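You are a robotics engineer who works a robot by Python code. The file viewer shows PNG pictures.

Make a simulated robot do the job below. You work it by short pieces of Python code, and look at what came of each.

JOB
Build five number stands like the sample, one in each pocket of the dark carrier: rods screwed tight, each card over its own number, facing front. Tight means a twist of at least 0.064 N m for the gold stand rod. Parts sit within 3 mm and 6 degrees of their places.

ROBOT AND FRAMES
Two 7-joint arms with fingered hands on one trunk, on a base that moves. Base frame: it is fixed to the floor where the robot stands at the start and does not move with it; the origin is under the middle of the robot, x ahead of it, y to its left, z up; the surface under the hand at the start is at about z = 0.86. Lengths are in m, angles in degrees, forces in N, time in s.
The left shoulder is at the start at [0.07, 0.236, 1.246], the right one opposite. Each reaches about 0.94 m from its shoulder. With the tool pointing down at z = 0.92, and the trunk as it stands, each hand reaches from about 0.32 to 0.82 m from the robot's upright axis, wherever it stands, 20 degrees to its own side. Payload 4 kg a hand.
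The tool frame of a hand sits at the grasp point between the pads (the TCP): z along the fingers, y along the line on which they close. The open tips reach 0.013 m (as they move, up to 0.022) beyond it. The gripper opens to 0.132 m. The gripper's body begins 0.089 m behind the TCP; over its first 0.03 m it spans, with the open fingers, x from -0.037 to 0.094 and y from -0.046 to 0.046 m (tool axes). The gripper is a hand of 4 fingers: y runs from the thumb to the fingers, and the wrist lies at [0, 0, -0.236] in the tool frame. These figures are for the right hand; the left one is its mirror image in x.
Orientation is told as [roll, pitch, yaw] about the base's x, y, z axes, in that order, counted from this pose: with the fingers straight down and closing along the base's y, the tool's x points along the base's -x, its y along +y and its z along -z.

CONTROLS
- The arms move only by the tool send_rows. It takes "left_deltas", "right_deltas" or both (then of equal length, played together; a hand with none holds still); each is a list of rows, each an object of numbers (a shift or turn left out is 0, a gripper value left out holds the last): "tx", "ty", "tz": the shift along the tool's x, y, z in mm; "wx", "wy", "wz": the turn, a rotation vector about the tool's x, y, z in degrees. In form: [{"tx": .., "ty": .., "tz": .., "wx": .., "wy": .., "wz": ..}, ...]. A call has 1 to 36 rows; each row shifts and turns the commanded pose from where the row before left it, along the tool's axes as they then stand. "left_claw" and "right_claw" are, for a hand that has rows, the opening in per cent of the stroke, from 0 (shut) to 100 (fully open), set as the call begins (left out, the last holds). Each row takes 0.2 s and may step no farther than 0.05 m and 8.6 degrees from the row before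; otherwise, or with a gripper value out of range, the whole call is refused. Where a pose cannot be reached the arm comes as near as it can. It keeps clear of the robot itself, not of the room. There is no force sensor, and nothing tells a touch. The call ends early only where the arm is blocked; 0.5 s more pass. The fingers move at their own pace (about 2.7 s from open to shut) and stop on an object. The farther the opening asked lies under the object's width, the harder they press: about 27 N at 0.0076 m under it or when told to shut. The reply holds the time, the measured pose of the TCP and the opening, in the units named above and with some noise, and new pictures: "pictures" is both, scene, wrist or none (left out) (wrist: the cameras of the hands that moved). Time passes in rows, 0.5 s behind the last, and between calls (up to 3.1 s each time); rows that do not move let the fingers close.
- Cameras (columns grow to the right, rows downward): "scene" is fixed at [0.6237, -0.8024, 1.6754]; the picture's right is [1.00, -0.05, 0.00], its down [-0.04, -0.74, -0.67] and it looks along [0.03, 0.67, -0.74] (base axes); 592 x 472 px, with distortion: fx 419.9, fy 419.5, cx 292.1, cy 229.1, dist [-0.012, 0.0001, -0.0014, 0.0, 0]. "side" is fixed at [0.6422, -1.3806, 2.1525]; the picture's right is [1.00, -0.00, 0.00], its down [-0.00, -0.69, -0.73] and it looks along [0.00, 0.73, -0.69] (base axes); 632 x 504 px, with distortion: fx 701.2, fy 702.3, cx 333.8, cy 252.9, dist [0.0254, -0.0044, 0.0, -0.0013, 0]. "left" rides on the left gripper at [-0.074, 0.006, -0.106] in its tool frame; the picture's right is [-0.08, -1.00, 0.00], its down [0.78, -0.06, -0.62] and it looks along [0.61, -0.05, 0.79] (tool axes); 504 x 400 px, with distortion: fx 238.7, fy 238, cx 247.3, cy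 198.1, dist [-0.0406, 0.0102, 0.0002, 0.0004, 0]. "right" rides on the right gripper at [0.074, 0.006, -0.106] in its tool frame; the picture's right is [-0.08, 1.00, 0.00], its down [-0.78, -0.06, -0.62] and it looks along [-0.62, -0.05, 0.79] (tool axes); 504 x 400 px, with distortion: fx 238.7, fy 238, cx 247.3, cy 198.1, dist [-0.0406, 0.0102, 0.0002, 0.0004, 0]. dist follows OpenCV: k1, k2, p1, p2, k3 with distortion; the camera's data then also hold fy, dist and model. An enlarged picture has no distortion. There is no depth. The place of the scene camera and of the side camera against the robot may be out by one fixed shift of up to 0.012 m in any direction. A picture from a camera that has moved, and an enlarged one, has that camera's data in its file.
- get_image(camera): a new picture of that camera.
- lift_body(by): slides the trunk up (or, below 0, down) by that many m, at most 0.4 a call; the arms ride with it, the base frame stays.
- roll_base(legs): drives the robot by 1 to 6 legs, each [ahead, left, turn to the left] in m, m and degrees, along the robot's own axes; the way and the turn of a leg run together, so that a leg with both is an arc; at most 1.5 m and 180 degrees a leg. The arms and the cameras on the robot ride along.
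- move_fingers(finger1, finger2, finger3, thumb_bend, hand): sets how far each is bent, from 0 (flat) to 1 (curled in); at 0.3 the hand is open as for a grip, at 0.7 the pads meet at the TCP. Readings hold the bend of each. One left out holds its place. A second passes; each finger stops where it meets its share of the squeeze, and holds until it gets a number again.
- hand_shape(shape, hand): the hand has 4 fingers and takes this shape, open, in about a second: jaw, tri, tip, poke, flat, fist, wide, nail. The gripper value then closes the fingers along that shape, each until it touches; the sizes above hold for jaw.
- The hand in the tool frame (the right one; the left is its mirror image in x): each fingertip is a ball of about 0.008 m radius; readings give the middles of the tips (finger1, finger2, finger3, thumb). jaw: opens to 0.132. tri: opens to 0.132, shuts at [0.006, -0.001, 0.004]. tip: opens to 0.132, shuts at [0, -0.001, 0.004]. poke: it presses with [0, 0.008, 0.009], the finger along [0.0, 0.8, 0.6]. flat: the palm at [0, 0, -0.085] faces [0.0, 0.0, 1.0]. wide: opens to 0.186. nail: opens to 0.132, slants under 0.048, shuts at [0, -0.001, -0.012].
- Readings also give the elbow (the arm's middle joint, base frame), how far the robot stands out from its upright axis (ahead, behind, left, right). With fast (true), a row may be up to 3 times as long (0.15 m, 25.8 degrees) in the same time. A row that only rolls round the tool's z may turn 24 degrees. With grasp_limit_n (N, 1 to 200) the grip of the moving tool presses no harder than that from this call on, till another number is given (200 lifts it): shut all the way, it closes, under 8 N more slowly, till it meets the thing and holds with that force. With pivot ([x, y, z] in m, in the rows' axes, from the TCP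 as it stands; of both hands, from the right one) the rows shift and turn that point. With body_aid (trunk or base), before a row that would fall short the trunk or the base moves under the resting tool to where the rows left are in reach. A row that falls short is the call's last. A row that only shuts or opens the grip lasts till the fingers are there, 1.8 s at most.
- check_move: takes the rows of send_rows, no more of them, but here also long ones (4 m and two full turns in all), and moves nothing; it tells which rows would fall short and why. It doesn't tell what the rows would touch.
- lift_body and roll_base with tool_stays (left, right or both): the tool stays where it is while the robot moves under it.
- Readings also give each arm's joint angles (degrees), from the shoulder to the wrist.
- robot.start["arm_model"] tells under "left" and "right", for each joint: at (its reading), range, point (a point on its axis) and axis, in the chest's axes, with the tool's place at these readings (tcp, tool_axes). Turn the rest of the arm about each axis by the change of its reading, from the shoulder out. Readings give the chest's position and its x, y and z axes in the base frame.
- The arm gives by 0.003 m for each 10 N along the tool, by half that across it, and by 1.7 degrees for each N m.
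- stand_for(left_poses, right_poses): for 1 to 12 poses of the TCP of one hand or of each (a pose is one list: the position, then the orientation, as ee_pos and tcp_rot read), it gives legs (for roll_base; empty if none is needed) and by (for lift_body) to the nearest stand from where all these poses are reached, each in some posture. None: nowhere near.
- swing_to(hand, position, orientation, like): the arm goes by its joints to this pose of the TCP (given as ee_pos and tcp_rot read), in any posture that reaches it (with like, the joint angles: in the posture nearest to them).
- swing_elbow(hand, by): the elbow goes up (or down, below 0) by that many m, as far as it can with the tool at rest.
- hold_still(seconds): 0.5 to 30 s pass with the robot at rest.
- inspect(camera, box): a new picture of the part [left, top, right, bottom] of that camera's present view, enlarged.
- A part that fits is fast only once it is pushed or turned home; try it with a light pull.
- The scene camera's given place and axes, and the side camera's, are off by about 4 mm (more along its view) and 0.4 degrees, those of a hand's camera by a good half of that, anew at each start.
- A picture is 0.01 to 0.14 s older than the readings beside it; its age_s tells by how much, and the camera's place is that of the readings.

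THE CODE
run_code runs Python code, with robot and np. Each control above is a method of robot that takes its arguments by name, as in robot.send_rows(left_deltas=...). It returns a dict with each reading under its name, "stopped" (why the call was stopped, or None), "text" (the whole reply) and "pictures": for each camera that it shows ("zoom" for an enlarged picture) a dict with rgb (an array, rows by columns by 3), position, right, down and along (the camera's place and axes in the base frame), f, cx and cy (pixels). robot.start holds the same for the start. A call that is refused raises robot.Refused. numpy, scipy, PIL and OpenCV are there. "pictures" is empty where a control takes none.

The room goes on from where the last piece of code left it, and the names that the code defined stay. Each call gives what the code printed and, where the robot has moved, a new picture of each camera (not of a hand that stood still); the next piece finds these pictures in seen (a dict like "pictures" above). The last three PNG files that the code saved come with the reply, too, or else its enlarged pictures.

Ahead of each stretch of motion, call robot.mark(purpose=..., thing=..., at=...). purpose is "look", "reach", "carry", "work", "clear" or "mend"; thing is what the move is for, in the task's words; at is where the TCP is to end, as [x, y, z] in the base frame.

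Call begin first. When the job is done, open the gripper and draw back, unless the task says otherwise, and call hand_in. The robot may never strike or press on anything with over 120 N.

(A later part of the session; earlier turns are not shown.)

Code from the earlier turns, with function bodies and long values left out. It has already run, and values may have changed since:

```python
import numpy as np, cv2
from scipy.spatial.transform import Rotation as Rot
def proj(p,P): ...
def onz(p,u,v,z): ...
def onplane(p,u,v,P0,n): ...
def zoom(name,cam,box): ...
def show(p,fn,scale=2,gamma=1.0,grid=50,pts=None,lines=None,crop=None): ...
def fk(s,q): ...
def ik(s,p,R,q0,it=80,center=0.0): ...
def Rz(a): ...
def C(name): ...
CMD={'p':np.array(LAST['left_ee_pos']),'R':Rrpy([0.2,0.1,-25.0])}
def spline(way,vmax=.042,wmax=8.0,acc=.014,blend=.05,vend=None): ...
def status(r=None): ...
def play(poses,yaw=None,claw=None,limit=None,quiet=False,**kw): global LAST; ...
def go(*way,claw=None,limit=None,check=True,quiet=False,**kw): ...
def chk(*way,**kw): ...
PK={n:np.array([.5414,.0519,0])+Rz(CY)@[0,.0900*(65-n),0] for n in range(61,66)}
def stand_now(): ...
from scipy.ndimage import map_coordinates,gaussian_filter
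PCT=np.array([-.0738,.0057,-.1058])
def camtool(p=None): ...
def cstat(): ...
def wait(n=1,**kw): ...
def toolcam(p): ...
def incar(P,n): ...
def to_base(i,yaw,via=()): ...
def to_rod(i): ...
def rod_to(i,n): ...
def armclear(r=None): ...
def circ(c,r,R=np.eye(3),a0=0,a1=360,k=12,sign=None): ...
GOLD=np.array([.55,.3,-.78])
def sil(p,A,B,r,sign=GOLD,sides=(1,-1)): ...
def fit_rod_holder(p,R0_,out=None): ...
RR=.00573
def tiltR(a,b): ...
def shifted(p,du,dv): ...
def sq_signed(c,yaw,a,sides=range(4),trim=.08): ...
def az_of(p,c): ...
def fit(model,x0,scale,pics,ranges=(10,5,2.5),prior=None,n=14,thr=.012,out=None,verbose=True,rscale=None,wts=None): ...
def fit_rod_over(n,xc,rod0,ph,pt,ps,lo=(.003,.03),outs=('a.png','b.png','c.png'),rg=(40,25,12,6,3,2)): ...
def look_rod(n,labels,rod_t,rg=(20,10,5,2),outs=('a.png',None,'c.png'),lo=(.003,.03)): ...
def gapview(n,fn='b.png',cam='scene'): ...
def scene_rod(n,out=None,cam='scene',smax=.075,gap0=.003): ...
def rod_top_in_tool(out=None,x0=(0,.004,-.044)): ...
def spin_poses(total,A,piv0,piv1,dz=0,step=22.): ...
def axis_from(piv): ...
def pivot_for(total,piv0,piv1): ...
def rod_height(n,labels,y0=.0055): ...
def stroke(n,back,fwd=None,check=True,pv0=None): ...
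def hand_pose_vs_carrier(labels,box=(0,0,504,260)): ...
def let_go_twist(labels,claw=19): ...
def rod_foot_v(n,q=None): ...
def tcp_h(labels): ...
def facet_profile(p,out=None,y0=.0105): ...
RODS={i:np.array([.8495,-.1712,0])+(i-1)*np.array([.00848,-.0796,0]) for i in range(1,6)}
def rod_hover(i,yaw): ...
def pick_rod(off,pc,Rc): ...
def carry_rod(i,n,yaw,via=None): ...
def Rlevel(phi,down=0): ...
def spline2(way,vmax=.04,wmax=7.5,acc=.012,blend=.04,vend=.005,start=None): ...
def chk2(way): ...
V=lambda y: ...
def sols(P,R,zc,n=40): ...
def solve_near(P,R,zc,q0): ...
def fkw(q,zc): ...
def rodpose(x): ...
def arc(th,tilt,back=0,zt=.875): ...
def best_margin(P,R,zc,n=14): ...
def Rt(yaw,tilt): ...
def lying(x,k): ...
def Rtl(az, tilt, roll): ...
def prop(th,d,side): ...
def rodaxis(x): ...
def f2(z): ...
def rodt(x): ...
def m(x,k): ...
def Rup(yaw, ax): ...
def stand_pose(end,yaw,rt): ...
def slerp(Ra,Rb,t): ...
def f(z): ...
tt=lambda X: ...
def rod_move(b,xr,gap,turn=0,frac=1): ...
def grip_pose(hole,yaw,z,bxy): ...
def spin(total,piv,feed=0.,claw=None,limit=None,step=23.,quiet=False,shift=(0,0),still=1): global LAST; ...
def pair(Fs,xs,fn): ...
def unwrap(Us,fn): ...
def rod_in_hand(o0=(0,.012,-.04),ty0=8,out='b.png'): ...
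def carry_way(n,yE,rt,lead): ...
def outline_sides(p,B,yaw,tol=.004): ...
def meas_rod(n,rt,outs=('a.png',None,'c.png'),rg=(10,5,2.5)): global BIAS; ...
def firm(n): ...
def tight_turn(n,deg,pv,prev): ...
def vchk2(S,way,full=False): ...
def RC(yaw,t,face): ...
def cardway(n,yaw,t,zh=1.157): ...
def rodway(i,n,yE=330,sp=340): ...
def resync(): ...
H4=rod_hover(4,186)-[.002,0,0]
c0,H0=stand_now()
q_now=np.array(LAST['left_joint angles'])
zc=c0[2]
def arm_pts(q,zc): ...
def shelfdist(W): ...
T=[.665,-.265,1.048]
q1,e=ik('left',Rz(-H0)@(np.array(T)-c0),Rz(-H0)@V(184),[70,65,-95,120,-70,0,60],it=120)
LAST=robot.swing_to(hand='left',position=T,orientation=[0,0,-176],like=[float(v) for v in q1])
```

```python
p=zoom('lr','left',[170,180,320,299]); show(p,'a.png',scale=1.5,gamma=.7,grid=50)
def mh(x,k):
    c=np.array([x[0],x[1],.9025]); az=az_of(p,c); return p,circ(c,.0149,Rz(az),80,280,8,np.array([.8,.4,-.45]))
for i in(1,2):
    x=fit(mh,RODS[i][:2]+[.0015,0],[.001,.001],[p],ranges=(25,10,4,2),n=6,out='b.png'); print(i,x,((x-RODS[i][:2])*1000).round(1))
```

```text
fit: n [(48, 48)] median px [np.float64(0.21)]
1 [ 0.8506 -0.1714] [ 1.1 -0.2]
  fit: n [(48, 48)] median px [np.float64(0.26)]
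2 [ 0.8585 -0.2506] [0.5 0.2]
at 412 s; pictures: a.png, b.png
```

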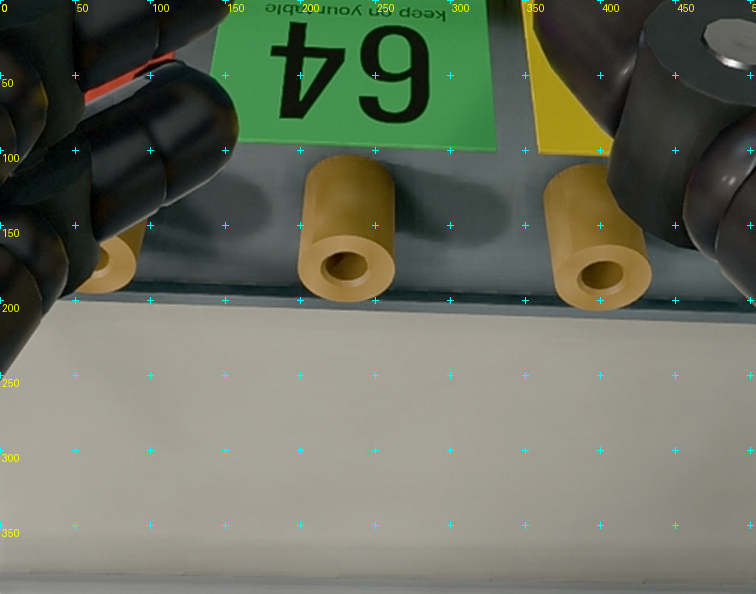

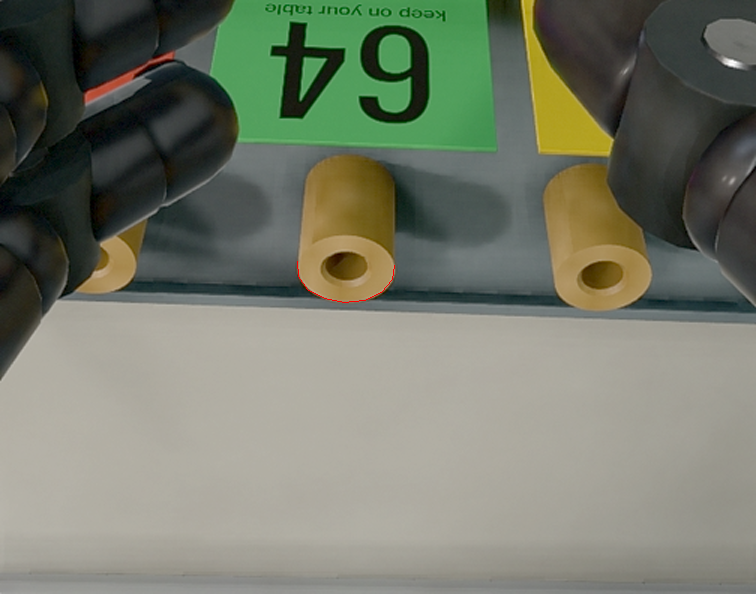

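```python
RODS[4]=np.array([.8752,-.4105,0]); RODS[5]=np.array([.8837,-.4901,0]); ux=Rz(6)@[1,0,0]
def slide_in(i,lead,z=.976):
    G=RODS[i]+[0,0,z]-V(186)@[0,.003,0]-[.0015,-.0005,0]
    go(*lead,(G-ux*.10+[0,0,.025],186),(G-ux*.04+[0,0,.003],186),(G,186),blend=.035,vend=.004,acc=.011); armclear()
    p=zoom('lr','left',[130,50,370,240]); xh=fit_rod_holder(p,RODS[i],out='a.png'); pc,Rc=camtool(p); off=Rc.T@(np.r_[xh[:2],pc[2]]-pc); top=rod_top_in_tool(out='b.png',x0=(0,.003,-.048))
    print(xh,'tcp',pc,'rod in tool',off,'top',top); return off,top
off,top=slide_in(4,[])
```

```text
t 414.5 pos [ 0.873  -0.4087  0.9768] rot [0.1, 0.0, -174.1] err mm [-0.4 -1.7  0.8] deg [-0.1  -0.01 -0.1 ] gap 0.0335 
  q [90.4, 30.3, -116.1, 61.7, -66.7, 12.2, 64.7] elbow [0.6765, -0.2204, 1.3928] chest z 1.4036 stopped None
  elbow [ 0.678 -0.22   1.392] j5 [ 0.858 -0.413  1.292] axis to shelf 0.114
  fit: n [(92, 96)] median px [np.float64(0.35)]
[ 0.8757 -0.4096  0.0056  0.0149 -0.    ] tcp [ 0.8732 -0.4089  0.9747] rod in tool [0.0025 0.001  0.    ] top [ 0.0023  0.0011 -0.0489  0.3428]
at 415 s; pictures: scene, left, side, a.png, b.png
```

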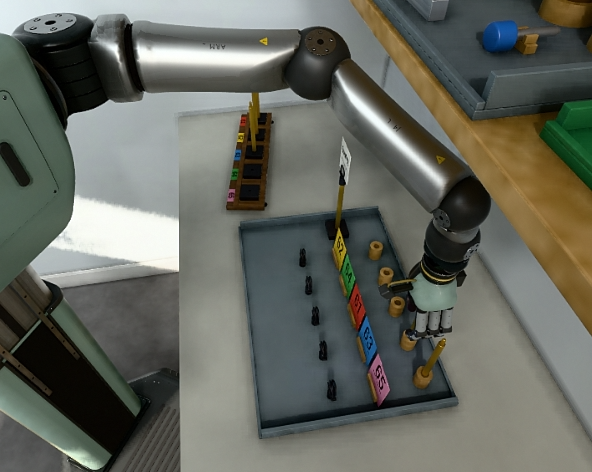

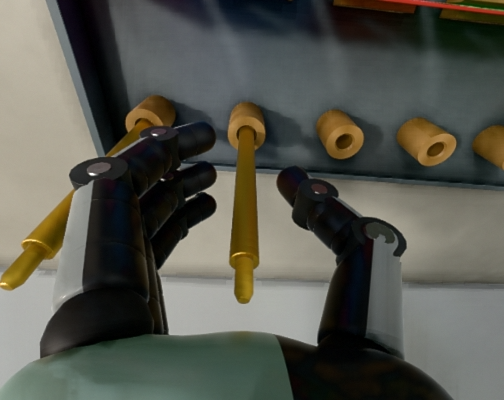

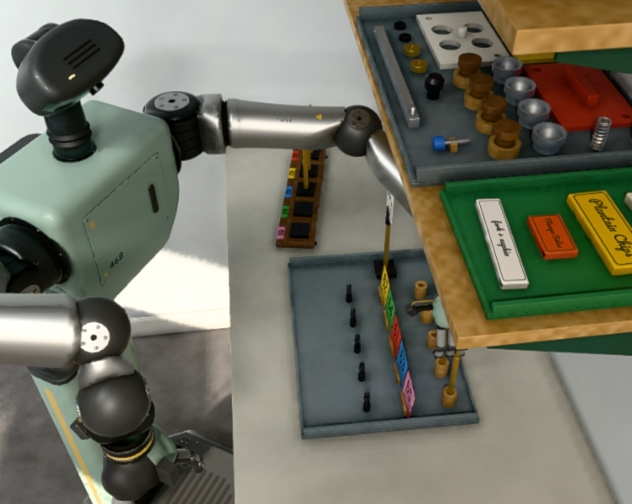

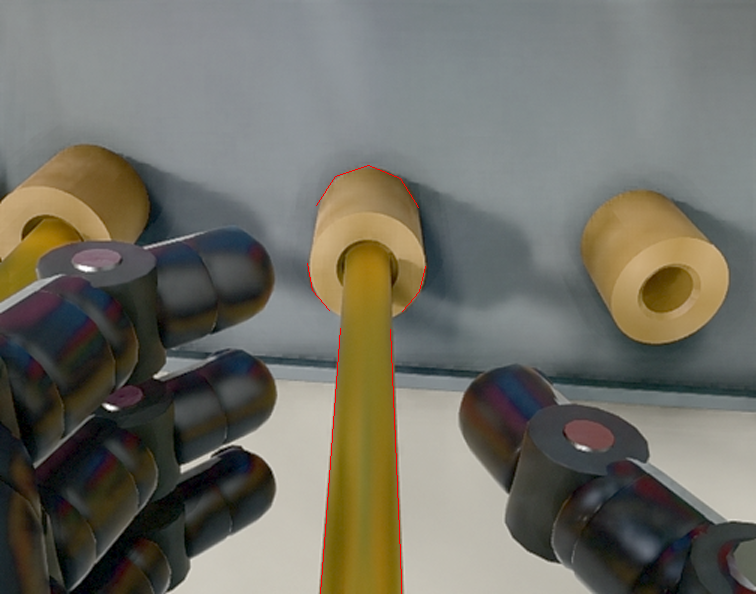

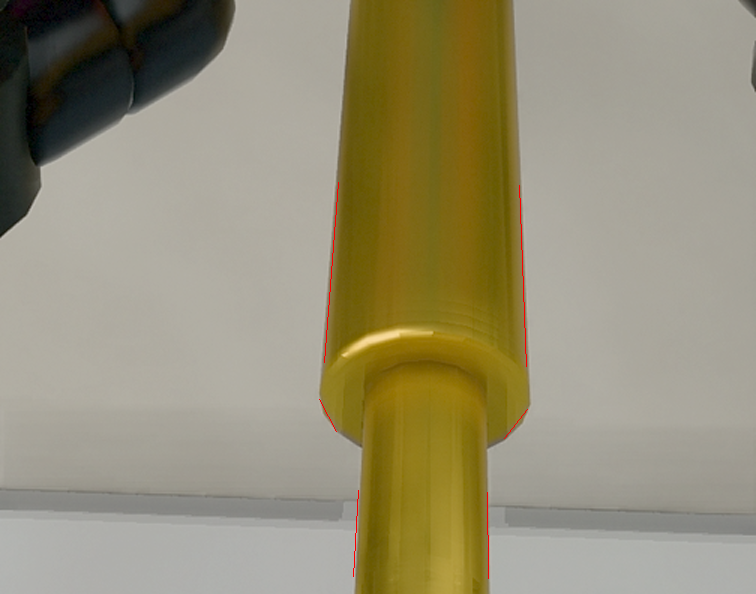

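```python
def rod_in_hand(s0=.0535,out='b.png'):
    pl=zoom('lw','left',[120,95,380,305]); q=toolcam(pl); im=pl['rgb'].astype(float); g=((im[...,0]+im[...,1])/2-im[...,2])/(im.sum(2)/3+15); best=None
    for ty in np.arange(-6,27,1.):
        for y in np.arange(.002,.011,.0005):
            a=np.array([0,np.sin(np.radians(ty)),-np.cos(np.radians(ty))]); o=np.array([0,y,.0045]); ss=np.r_[np.arange(.012,s0+.012,.003),np.arange(s0-.147,s0-.127,.002)]
            P=o+ss[:,None]*a; sc=0
            for dy in(-.003,0,.003):
                uv=proj(q,P+[0,dy,0]); sc+=np.clip(map_coordinates(g,[uv[:,1],uv[:,0]],order=1),0,1).mean()
            if best is None or sc>best[0]: best=(sc,ty,y)
    _,ty,y=best
    def m(x,k):
        a=np.array([np.tan(np.radians(x[3])),np.tan(np.radians(x[4])),-1.]); a/=np.linalg.norm(a); o=np.array([x[0],x[1],.0045])+a*x[2]; at=lambda s:o+a*(s-.15)
        v=PCT-o; v-=a*(v@a); v/=np.linalg.norm(v); Rr=np.c_[v,np.cross(a,v),a]; m.res=(at(0),a)
        return q,sil(q,at(.002),at(.014),RR)+sil(q,at(.115),at(.148),RR)+sil(q,at(.155),at(.161),.0034)+circ(at(.0002),RR,Rr,-60,60,3,GOLD)+circ(at(.1662),.0021,Rr,130,230,2,GOLD)
    x=fit(m,[0,y,s0,0,ty],[.001]*3+[1,1],[pl],ranges=(10,5,2),prior=[.0003,.01,.002,3,10],n=8,out=out,verbose=False); m(x,0)
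    print('pinch x,y',(x[:2]*1000).round(1),'to shoulder',round(x[2]*1000,1),'lean',x[3:].round(1)); return m.res
def take_rod(off,top,n):
    P=CMD['p']+CMD['R']@[(off[0]+top[0])/2-.0003,off[1]-.0038,0]
    play([(P,CMD['R'])],quiet=True); wait(2,claw=0,limit=14,quiet=True); t=np.array(LAST['left_fingertips']); print(t,np.linalg.norm(t[1]-t[3])); top=rod_top_in_tool(x0=(0,.004,top[2])); print(top)
    assert .0225<np.linalg.norm(t[1]-t[3])<.028 and abs(top[0])<.0025
    robot.mark(purpose='carry',thing='gold stand rod',at=[*PK[n][:2],1.0])
    go(([P[0],P[1],1.069],186),vmax=.025,acc=.007,vend=.008); armclear(); return rod_in_hand(.0045-top[2])
rod_t=take_rod(off,top,64)
def carry_vert(i,n,yE,zE):
    k=PK[n]; Hn=np.r_[k[:2]+[.0003,-.0006],zE]-V(yE)@[0,.004,0]; P=CMD['p']
    return [([.735,P[1]+.045,1.069],205),([.645,-.22,1.04],240),([.575,-.04,1.03],yE-45),([Hn[0],Hn[1]-.012,zE+.012],yE-5),(Hn,yE)]
print(chk(*carry_vert(4,64,335,1.011),blend=.03))
```

```text
[[-0.0228  0.0048  0.0046]
 [ 0.0002  0.0139  0.0061]
 [ 0.0227  0.0029  0.0027]
 [-0.0003 -0.0121  0.0029]] 0.026200954181098062
[-0.0016  0.0004 -0.0493 -1.5345]
STOPPED clock: 419.6
left_ee_pos: [0.8747, -0.4034, 1.0546]
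left_tcp_rot: [0.1, 0.0, -174.0]
left_finger_gap: 0.0014
left_shape: jaw
left_bend: [0.73, 0.66, 0.74, 0.69]
left_fingertips: [[-0.0229, 0.0024, 0.0028], [0.0002, 0.0139, 0.0061], [0.0229, -0.002, 0.0031], [0.0005, -0.0091, 0.003]]
left_joint angles: [96.6, 33.8, -109.9, 65.9, -77.1, 11.6, 63.4]
left_elbow: [0.6732, -0.2005, 1.4251]
right_ee_pos: [0.3963, -0.9326, 1.2782]
right_tcp_rot: [0.1, 0.1, -25.2]
right_finger_gap: 0.1317
right_shape: jaw
right_bend: [0.3, 0.3, 0.3, 0.3]
right_fingertips: [[0.0229, 0.0735, 0.0055], [-0.0004, 0.0739, 0.0052], [-0.0223, 0.0744, 0.0042], [0.0002, -0.0745, 0.004]]
right_joint angles: [-13.4, 131.8, 22.8, 117.3, -72.6, 37.3, 46.8]
right_elbow: [0.0979, -0.9145, 1.6259]
left joints allow a turn about the tool's z of: [250.0, -110.0]
trunk travel left (down, up): [-0.879, 0.061]
robot x, y, heading: [0.1597, -0.4045, -24.9]
stands out: [0.695, 0.288, 0.483, 0.572]
chest position: [0.1673, -0.4106, 1.3998]
chest axes: [[0.9061, -0.423, -0.0038], [0.423, 0.9061, 0.0001], [0.0034, -0.0017, 1.0]]
stopped in row 7 (left hand): the arm was blocked; the commanded pose is now the measured one
Traceback (most recent call last):
  File "code174", line 23, in <module>
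    rod_t=take_rod(off,top,64)
  File "code174", line 22, in take_rod
    go(([P[0],P[1],1.069],186),vmax=.025,acc=.007,vend=.008); armclear(); return rod_in_hand(.0045-top[2])
    ~~^^^^^^^^^^^^^^^^^^^^^^^^^^^^^^^^^^^^^^^^^^^^^^^^^^^^^^
  File "code19", line 73, in go
    return play(poses,yaw=way[-1][1],claw=claw,limit=limit,quiet=quiet)
  File "code19", line 63, in play
    print('STOPPED',LAST['text']); raise RuntimeError('stopped')
                                   ^^^^^^^^^^^^^^^^^^^^^^^^^^^^^
RuntimeError: stopped
at 420 s; pictures: scene, left, side, 1058_zoom.png
```

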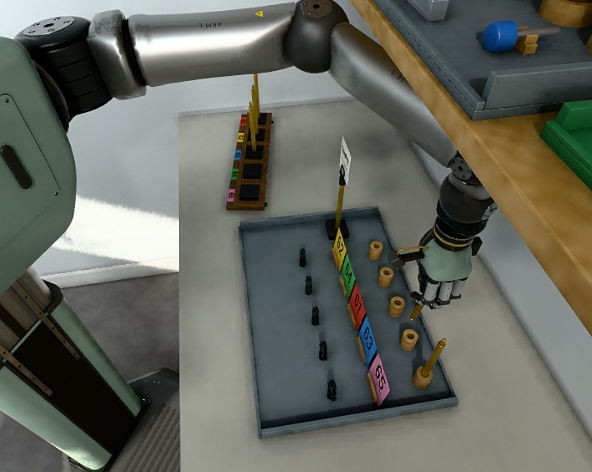

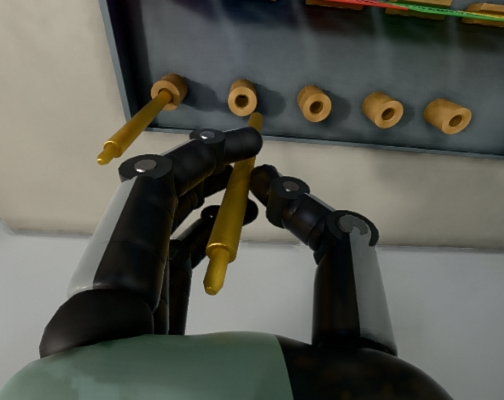

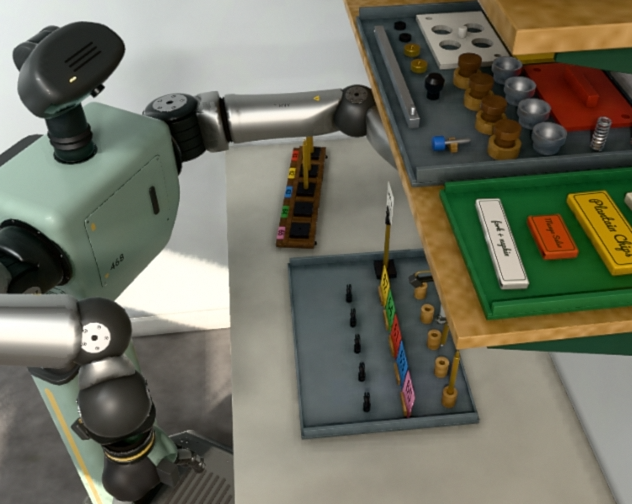

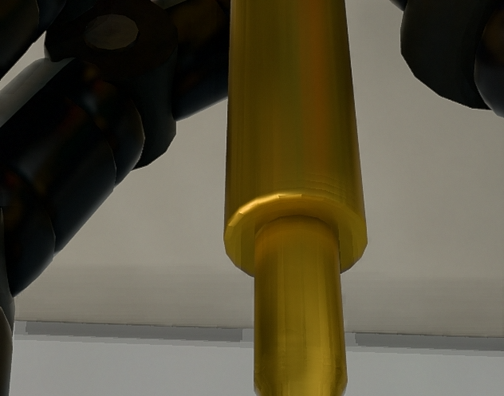

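```python
resync(); armclear()
pd=zoom('side_b','side',[400,250,632,435]); show(C('side_b'),'a.png',scale=1.7,gamma=.7,grid=50)
ps=zoom('sc_b','scene',[380,100,592,270]); show(C('sc_b'),'b.png',scale=1.7,gamma=.7,grid=50)
pr=robot.get_image(camera='right')['pictures']['right']; show(pr,'c.png',scale=1.5,gamma=.8,grid=50)
```

```text
tcp [ 0.8762 -0.4034  1.0549] yaw 185.8958779457765 tilt [-0.19  0.06 -0.  ]
  elbow [ 0.674 -0.2    1.424] j5 [ 0.858 -0.407  1.37 ] axis to shelf 0.083
at 420 s; pictures: a.png, b.png, c.png
```

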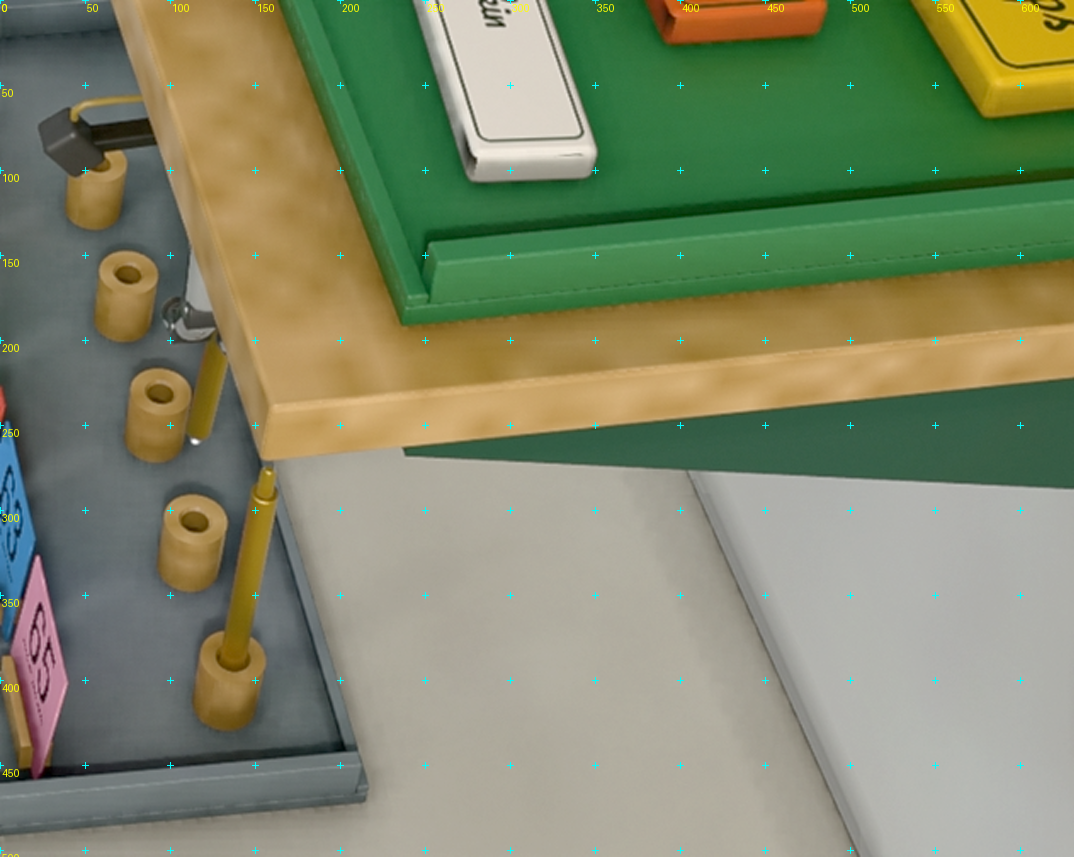

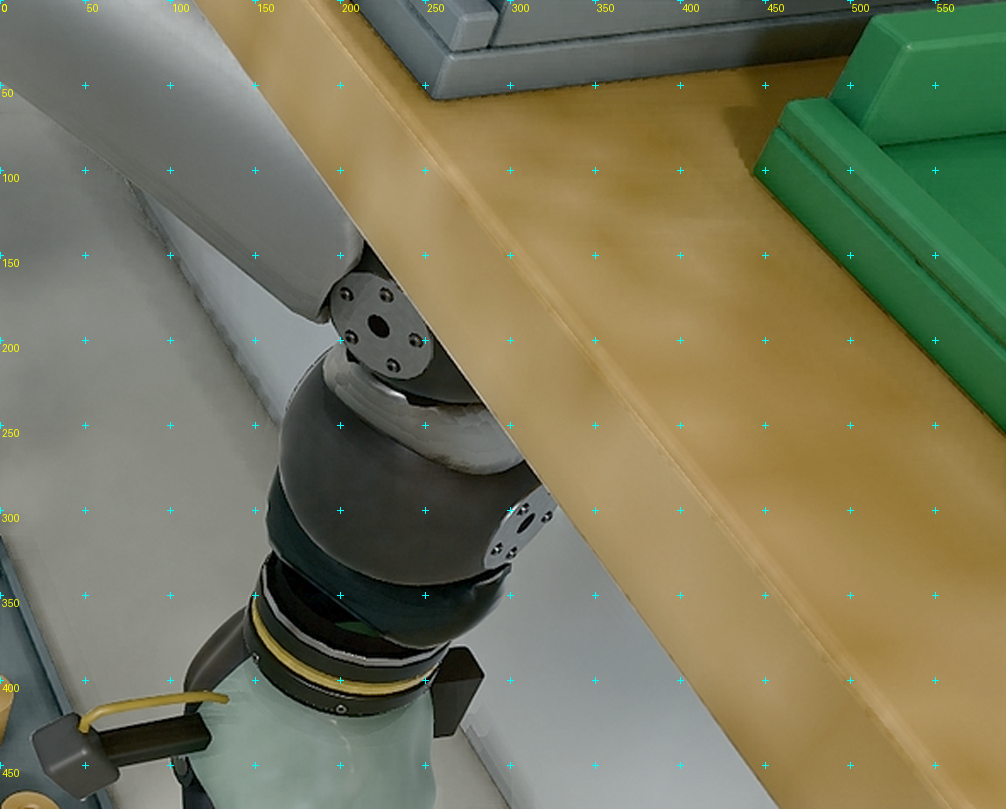

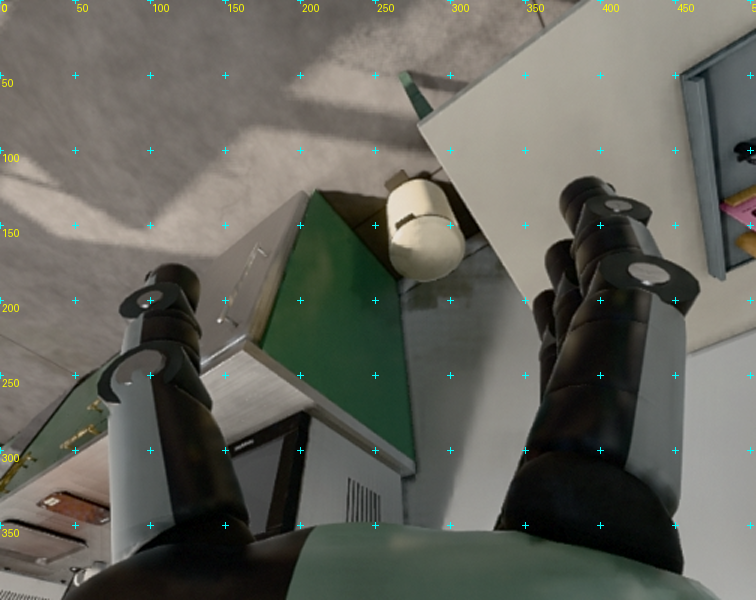

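```python
q=C('side_b'); cor=onz(q,153,271,1.504); e2=onz(q,632,223,1.504); print('shelf corner',cor,e2,'top',onplane(q,161,238,cor,[0,1,0]))
d=(e2-cor)/np.linalg.norm(e2-cor); nrm=np.cross([0,0,1],d); print(d,nrm)
for off_ in(.02,.04,.06,.08,.10,.12,.14):
    a=onplane(q,238,268,cor+nrm*off_,nrm); b_=onplane(q,632,288,cor+nrm*off_,nrm); j=np.array([.858,-.407,1.37]); u=(b_-a)/np.linalg.norm(b_-a); v=j-a; v-=u*(v@u)
    print(off_,a.round(3),b_.round(3),'wrist centre to edge',np.linalg.norm(v).round(3),v.round(3))
```

```text
shelf corner [ 0.7786 -0.8546  1.504 ] [ 0.9952 -0.8274  1.504 ] top [ 0.7793 -0.8546  1.5263]
[0.9922 0.1243 0.    ] [-0.1243  0.9922  0.    ]
0.02 [ 0.824 -0.829  1.474] [ 1.025 -0.804  1.427] wrist centre to edge 0.422 [-0.07   0.409 -0.08 ]
0.04 [ 0.832 -0.808  1.448] [ 1.04  -0.782  1.399] wrist centre to edge 0.399 [-0.062  0.39  -0.057]
0.06 [ 0.839 -0.787  1.421] [ 1.055 -0.759  1.371] wrist centre to edge 0.376 [-0.054  0.37  -0.034]
0.08 [ 0.846 -0.765  1.395] [ 1.07  -0.737  1.343] wrist centre to edge 0.354 [-0.047  0.351 -0.012]
0.1 [ 0.853 -0.744  1.369] [ 1.085 -0.715  1.315] wrist centre to edge 0.334 [-0.039  0.332  0.011]
0.12 [ 0.861 -0.723  1.343] [ 1.1   -0.693  1.287] wrist centre to edge 0.316 [-0.031  0.313  0.034]
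0.14 [ 0.868 -0.702  1.317] [ 1.115 -0.671  1.259] wrist centre to edge 0.3 [-0.024  0.294  0.057]
at 420 s; pictures: none, as the robot has not moved
```

```python
rod_t=rod_in_hand(.0535)
P=CMD['p'].copy(); k=PK[64]; yE=335; zE=1.011; Hn=np.r_[k[:2]+[.0003,-.0006],zE]-V(yE)@[0,.004,0]
way=[([P[0]-.008,P[1]+.025,1.043],188),([.845,-.335,1.052],193),([.815,-.315,1.070],199),([.735,-.295,1.069],213),([.645,-.2,1.04],243),([.575,-.04,1.03],yE-48),([Hn[0],Hn[1]-.012,zE+.012],yE-5),(Hn,yE)]
poses=spline(way,blend=.025,vend=.004,acc=.01); print(len(poses),chk2(poses)); print([(P_+R_@(rod_t[0]-rod_t[1]*.0095)).round(3).tolist() for P_,R_ in poses[:13]])
```

```text
pinch x,y [0.1 4.1] to shoulder 51.3 lean [0.5 6.9]
24 every row is in reach
[[0.872, -0.386, 0.939], [0.865, -0.368, 0.934], [0.851, -0.342, 0.937], [0.825, -0.316, 0.95], [0.787, -0.301, 0.958], [0.746, -0.291, 0.957], [0.713, -0.272, 0.952], [0.689, -0.248, 0.945], [0.665, -0.224, 0.937], [0.641, -0.2, 0.93], [0.626, -0.173, 0.927], [0.613, -0.146, 0.925], [0.6, -0.118, 0.923]]
at 420 s; pictures: scene, side, b.png
```

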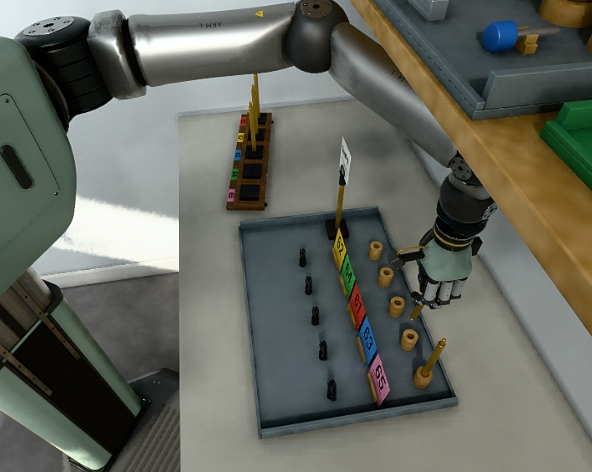

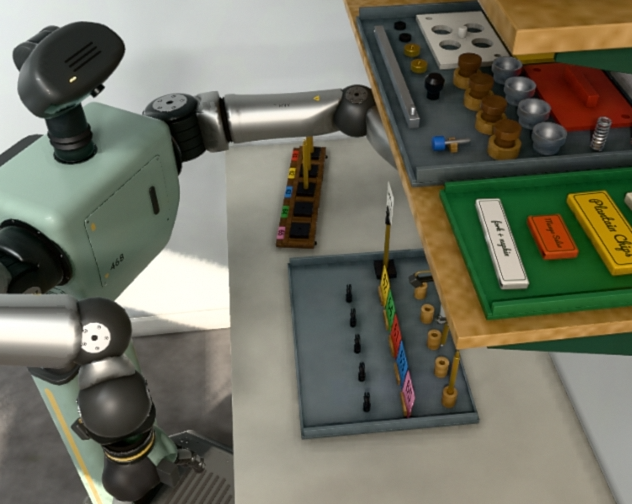

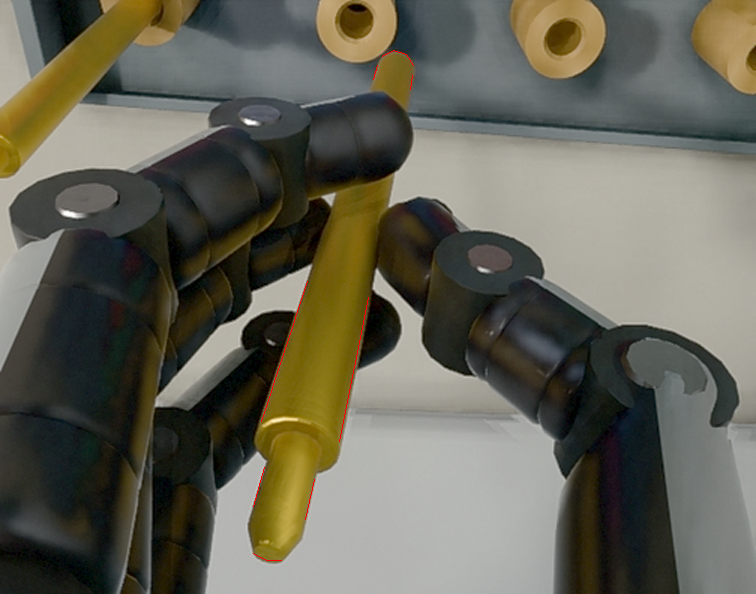

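```python
zE=1.016; Hn[2]=zE; way[-2]=([Hn[0],Hn[1]-.012,zE+.011],yE-5); way[-1]=(Hn,yE); way[-3]=([.575,-.04,1.035],yE-48)
robot.mark(purpose='carry',thing='gold stand rod',at=[*PK[64][:2],1.0])
go(*way,blend=.025,vend=.004,acc=.01); cstat(); print(LAST['left_fingertips'])
rod_t=rod_in_hand(.0515,out=None); b,xr,x0=meas_rod(64,rod_t)
```

```text
STOPPED clock: 420.9
left_ee_pos: [0.8507, -0.3487, 1.0457]
left_tcp_rot: [0.1, 0.2, -168.8]
left_finger_gap: 0.0002
left_shape: jaw
left_bend: [0.74, 0.66, 0.75, 0.69]
left_fingertips: [[-0.0231, 0.0002, 0.0029], [0.0002, 0.0139, 0.0061], [0.0222, -0.0031, 0.0024], [0.0005, -0.0091, 0.003]]
left_joint angles: [100.8, 43.5, -116.1, 80.0, -72.6, 10.5, 72.7]
left_elbow: [0.6622, -0.1426, 1.437]
right_ee_pos: [0.3974, -0.9333, 1.2775]
right_tcp_rot: [0.1, 0.2, -25.2]
right_finger_gap: 0.1317
right_shape: jaw
right_bend: [0.3, 0.3, 0.3, 0.3]
right_fingertips: [[0.0229, 0.0735, 0.0055], [-0.0004, 0.0739, 0.0052], [-0.0223, 0.0744, 0.0042], [0.0002, -0.0745, 0.004]]
right_joint angles: [-13.7, 131.7, 22.8, 117.3, -72.3, 37.1, 46.9]
right_elbow: [0.0999, -0.9156, 1.6266]
left joints allow a turn about the tool's z of: [250.0, -100.0]
trunk travel left (down, up): [-0.88, 0.06]
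robot x, y, heading: [0.1596, -0.4045, -24.9]
stands out: [0.651, 0.288, 0.535, 0.572]
chest position: [0.169, -0.4109, 1.4015]
chest axes: [[0.9062, -0.4229, -0.0039], [0.4229, 0.9062, 0.0003], [0.0035, -0.0019, 1.0]]
stopped in row 5 (left hand): the arm was blocked; the commanded pose is now the measured one
Traceback (most recent call last):
  File "code178", line 3, in <module>
    go(*way,blend=.025,vend=.004,acc=.01); cstat(); print(LAST['left_fingertips'])
    ~~^^^^^^^^^^^^^^^^^^^^^^^^^^^^^^^^^^^
  File "code19", line 73, in go
    return play(poses,yaw=way[-1][1],claw=claw,limit=limit,quiet=quiet)
  File "code19", line 63, in play
    print('STOPPED',LAST['text']); raise RuntimeError('stopped')
                                   ^^^^^^^^^^^^^^^^^^^^^^^^^^^^^
RuntimeError: stopped
at 421 s; pictures: scene, left, side
```

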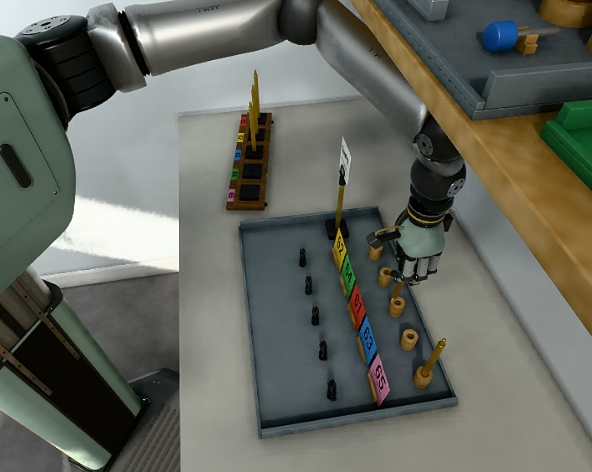

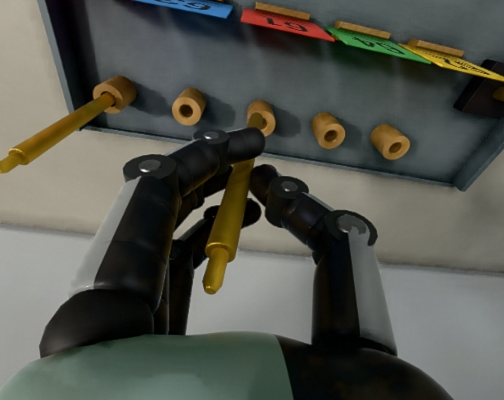

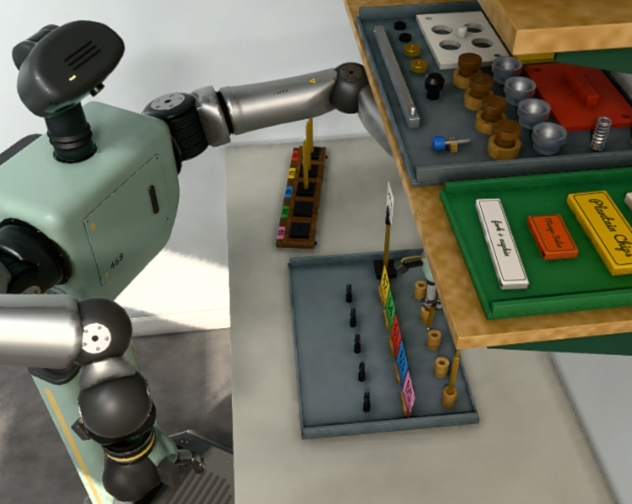

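```python
resync(); armclear()
pd=zoom('side_b','side',[290,30,430,142]); show(C('side_b'),'a.png',scale=1.5,gamma=.7,grid=50,pts=[LAST['left_elbow']])
ps=zoom('sc_b','scene',[240,0,440,160]); show(C('sc_b'),'b.png',scale=1.7,gamma=.7,grid=50,pts=[LAST['left_elbow']])
```

```text
tcp [ 0.8511 -0.3513  1.0469] yaw 191.30516469979847 tilt [ 0.02 -0.22  0.  ]
  elbow [ 0.665 -0.14   1.438] j5 [ 0.834 -0.353  1.364] axis to shelf 0.069
at 421 s; pictures: a.png, b.png
```

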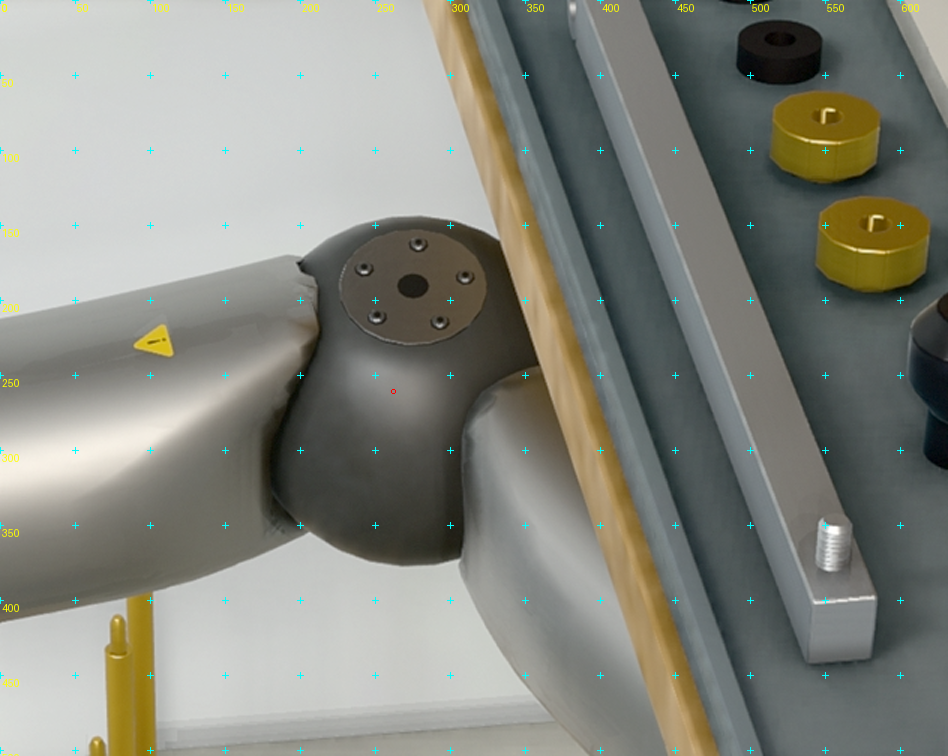

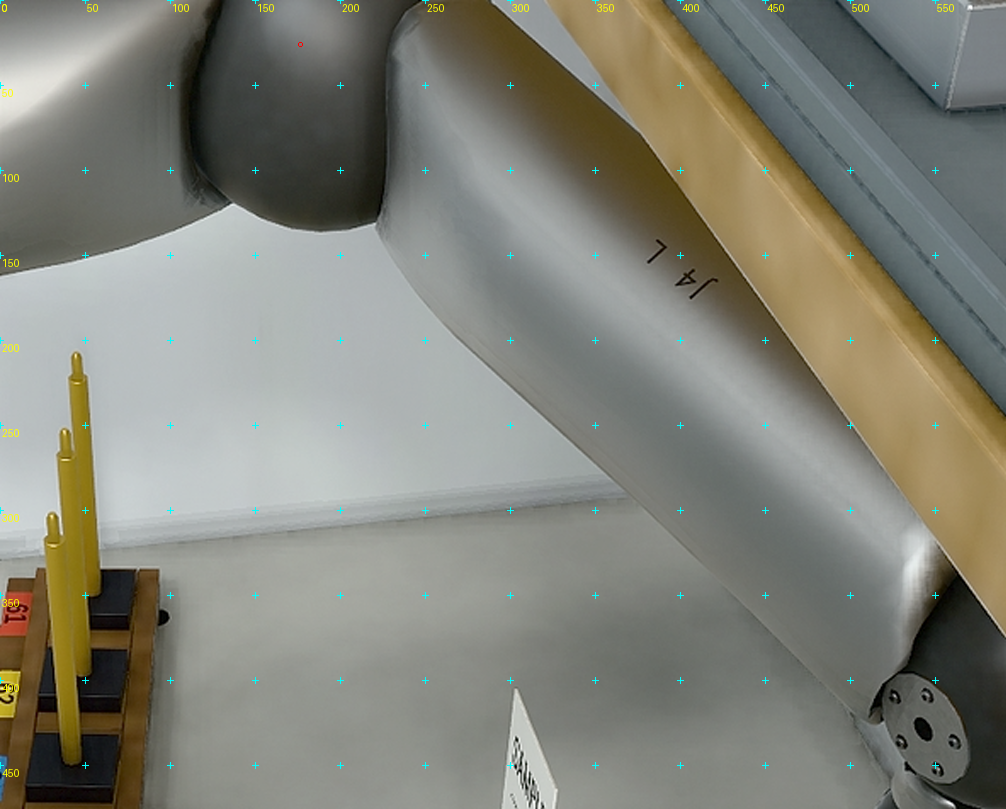

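```python
robot.mark(purpose='mend',thing='gold stand rod',at=[.83,-.34,1.05])
tv=lambda deg,az:deg*np.cross(Rz(az)@[1,0,0],[0,0,1])   # fingers swing toward azimuth az
P=CMD['p'].copy(); print((Rot.from_rotvec(np.radians(tv(25,-45))).as_matrix()@V(190))[:,2])
go((P+[-.012,.004,-.004],195,tv(25,-45)),wmax=7,vmax=.03,acc=.012,vend=.012); armclear()
```

```text
[ 0.2988 -0.2988 -0.9063]
t 422.5 pos [ 0.8378 -0.3444  1.0446] rot [22.1, 12.1, -162.7] err mm [-1.3  2.9  1.7] deg [-0.13  0.06 -0.1 ] gap 0.0002 
  q [96.7, 66.9, -111.7, 106.0, -50.2, -9.3, 76.0] elbow [0.6049, -0.0148, 1.4061] chest z 1.4002 stopped None
  elbow [ 0.607 -0.013  1.407] j5 [ 0.754 -0.241  1.331] axis to shelf 0.116
at 423 s; pictures: scene, left, side
```

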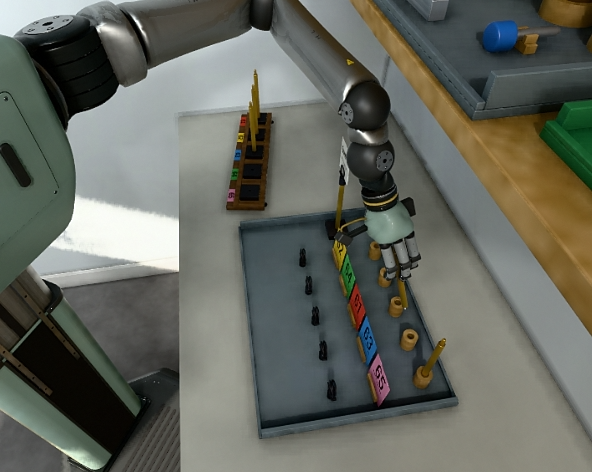

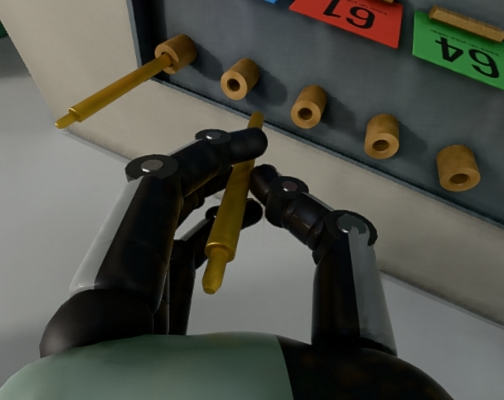

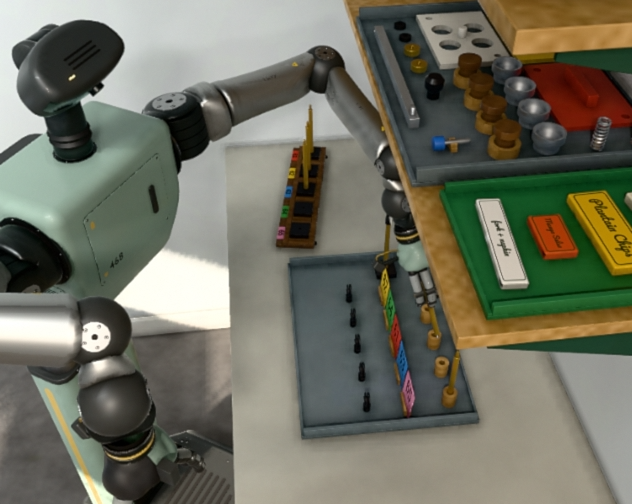

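```python
ps=robot.get_image(camera='scene')['pictures']['scene']; show(ps,'a.png',scale=2,gamma=.8,grid=0)
ps=robot.get_image(camera='side')['pictures']['side']; show(ps,'c.png',scale=2,gamma=.8,grid=0)
rt=rod_in_hand(.0513,out='b.png'); print(rt); armclear(); cstat()
```

```text
pinch x,y [0.2 4.3] to shoulder 50.9 lean [0.8 7.4]
(array([-0.0012, -0.0085,  0.1028]), array([ 0.0135,  0.1284, -0.9916]))
  elbow [ 0.607 -0.013  1.407] j5 [ 0.754 -0.241  1.331] axis to shelf 0.116
  cam-derived tcp [ 0.8377 -0.3447  1.0444] err mm [-1.4  2.6  1.5] deg [-0.02  0.07 -0.03]
at 423 s; pictures: a.png, c.png, b.png
```

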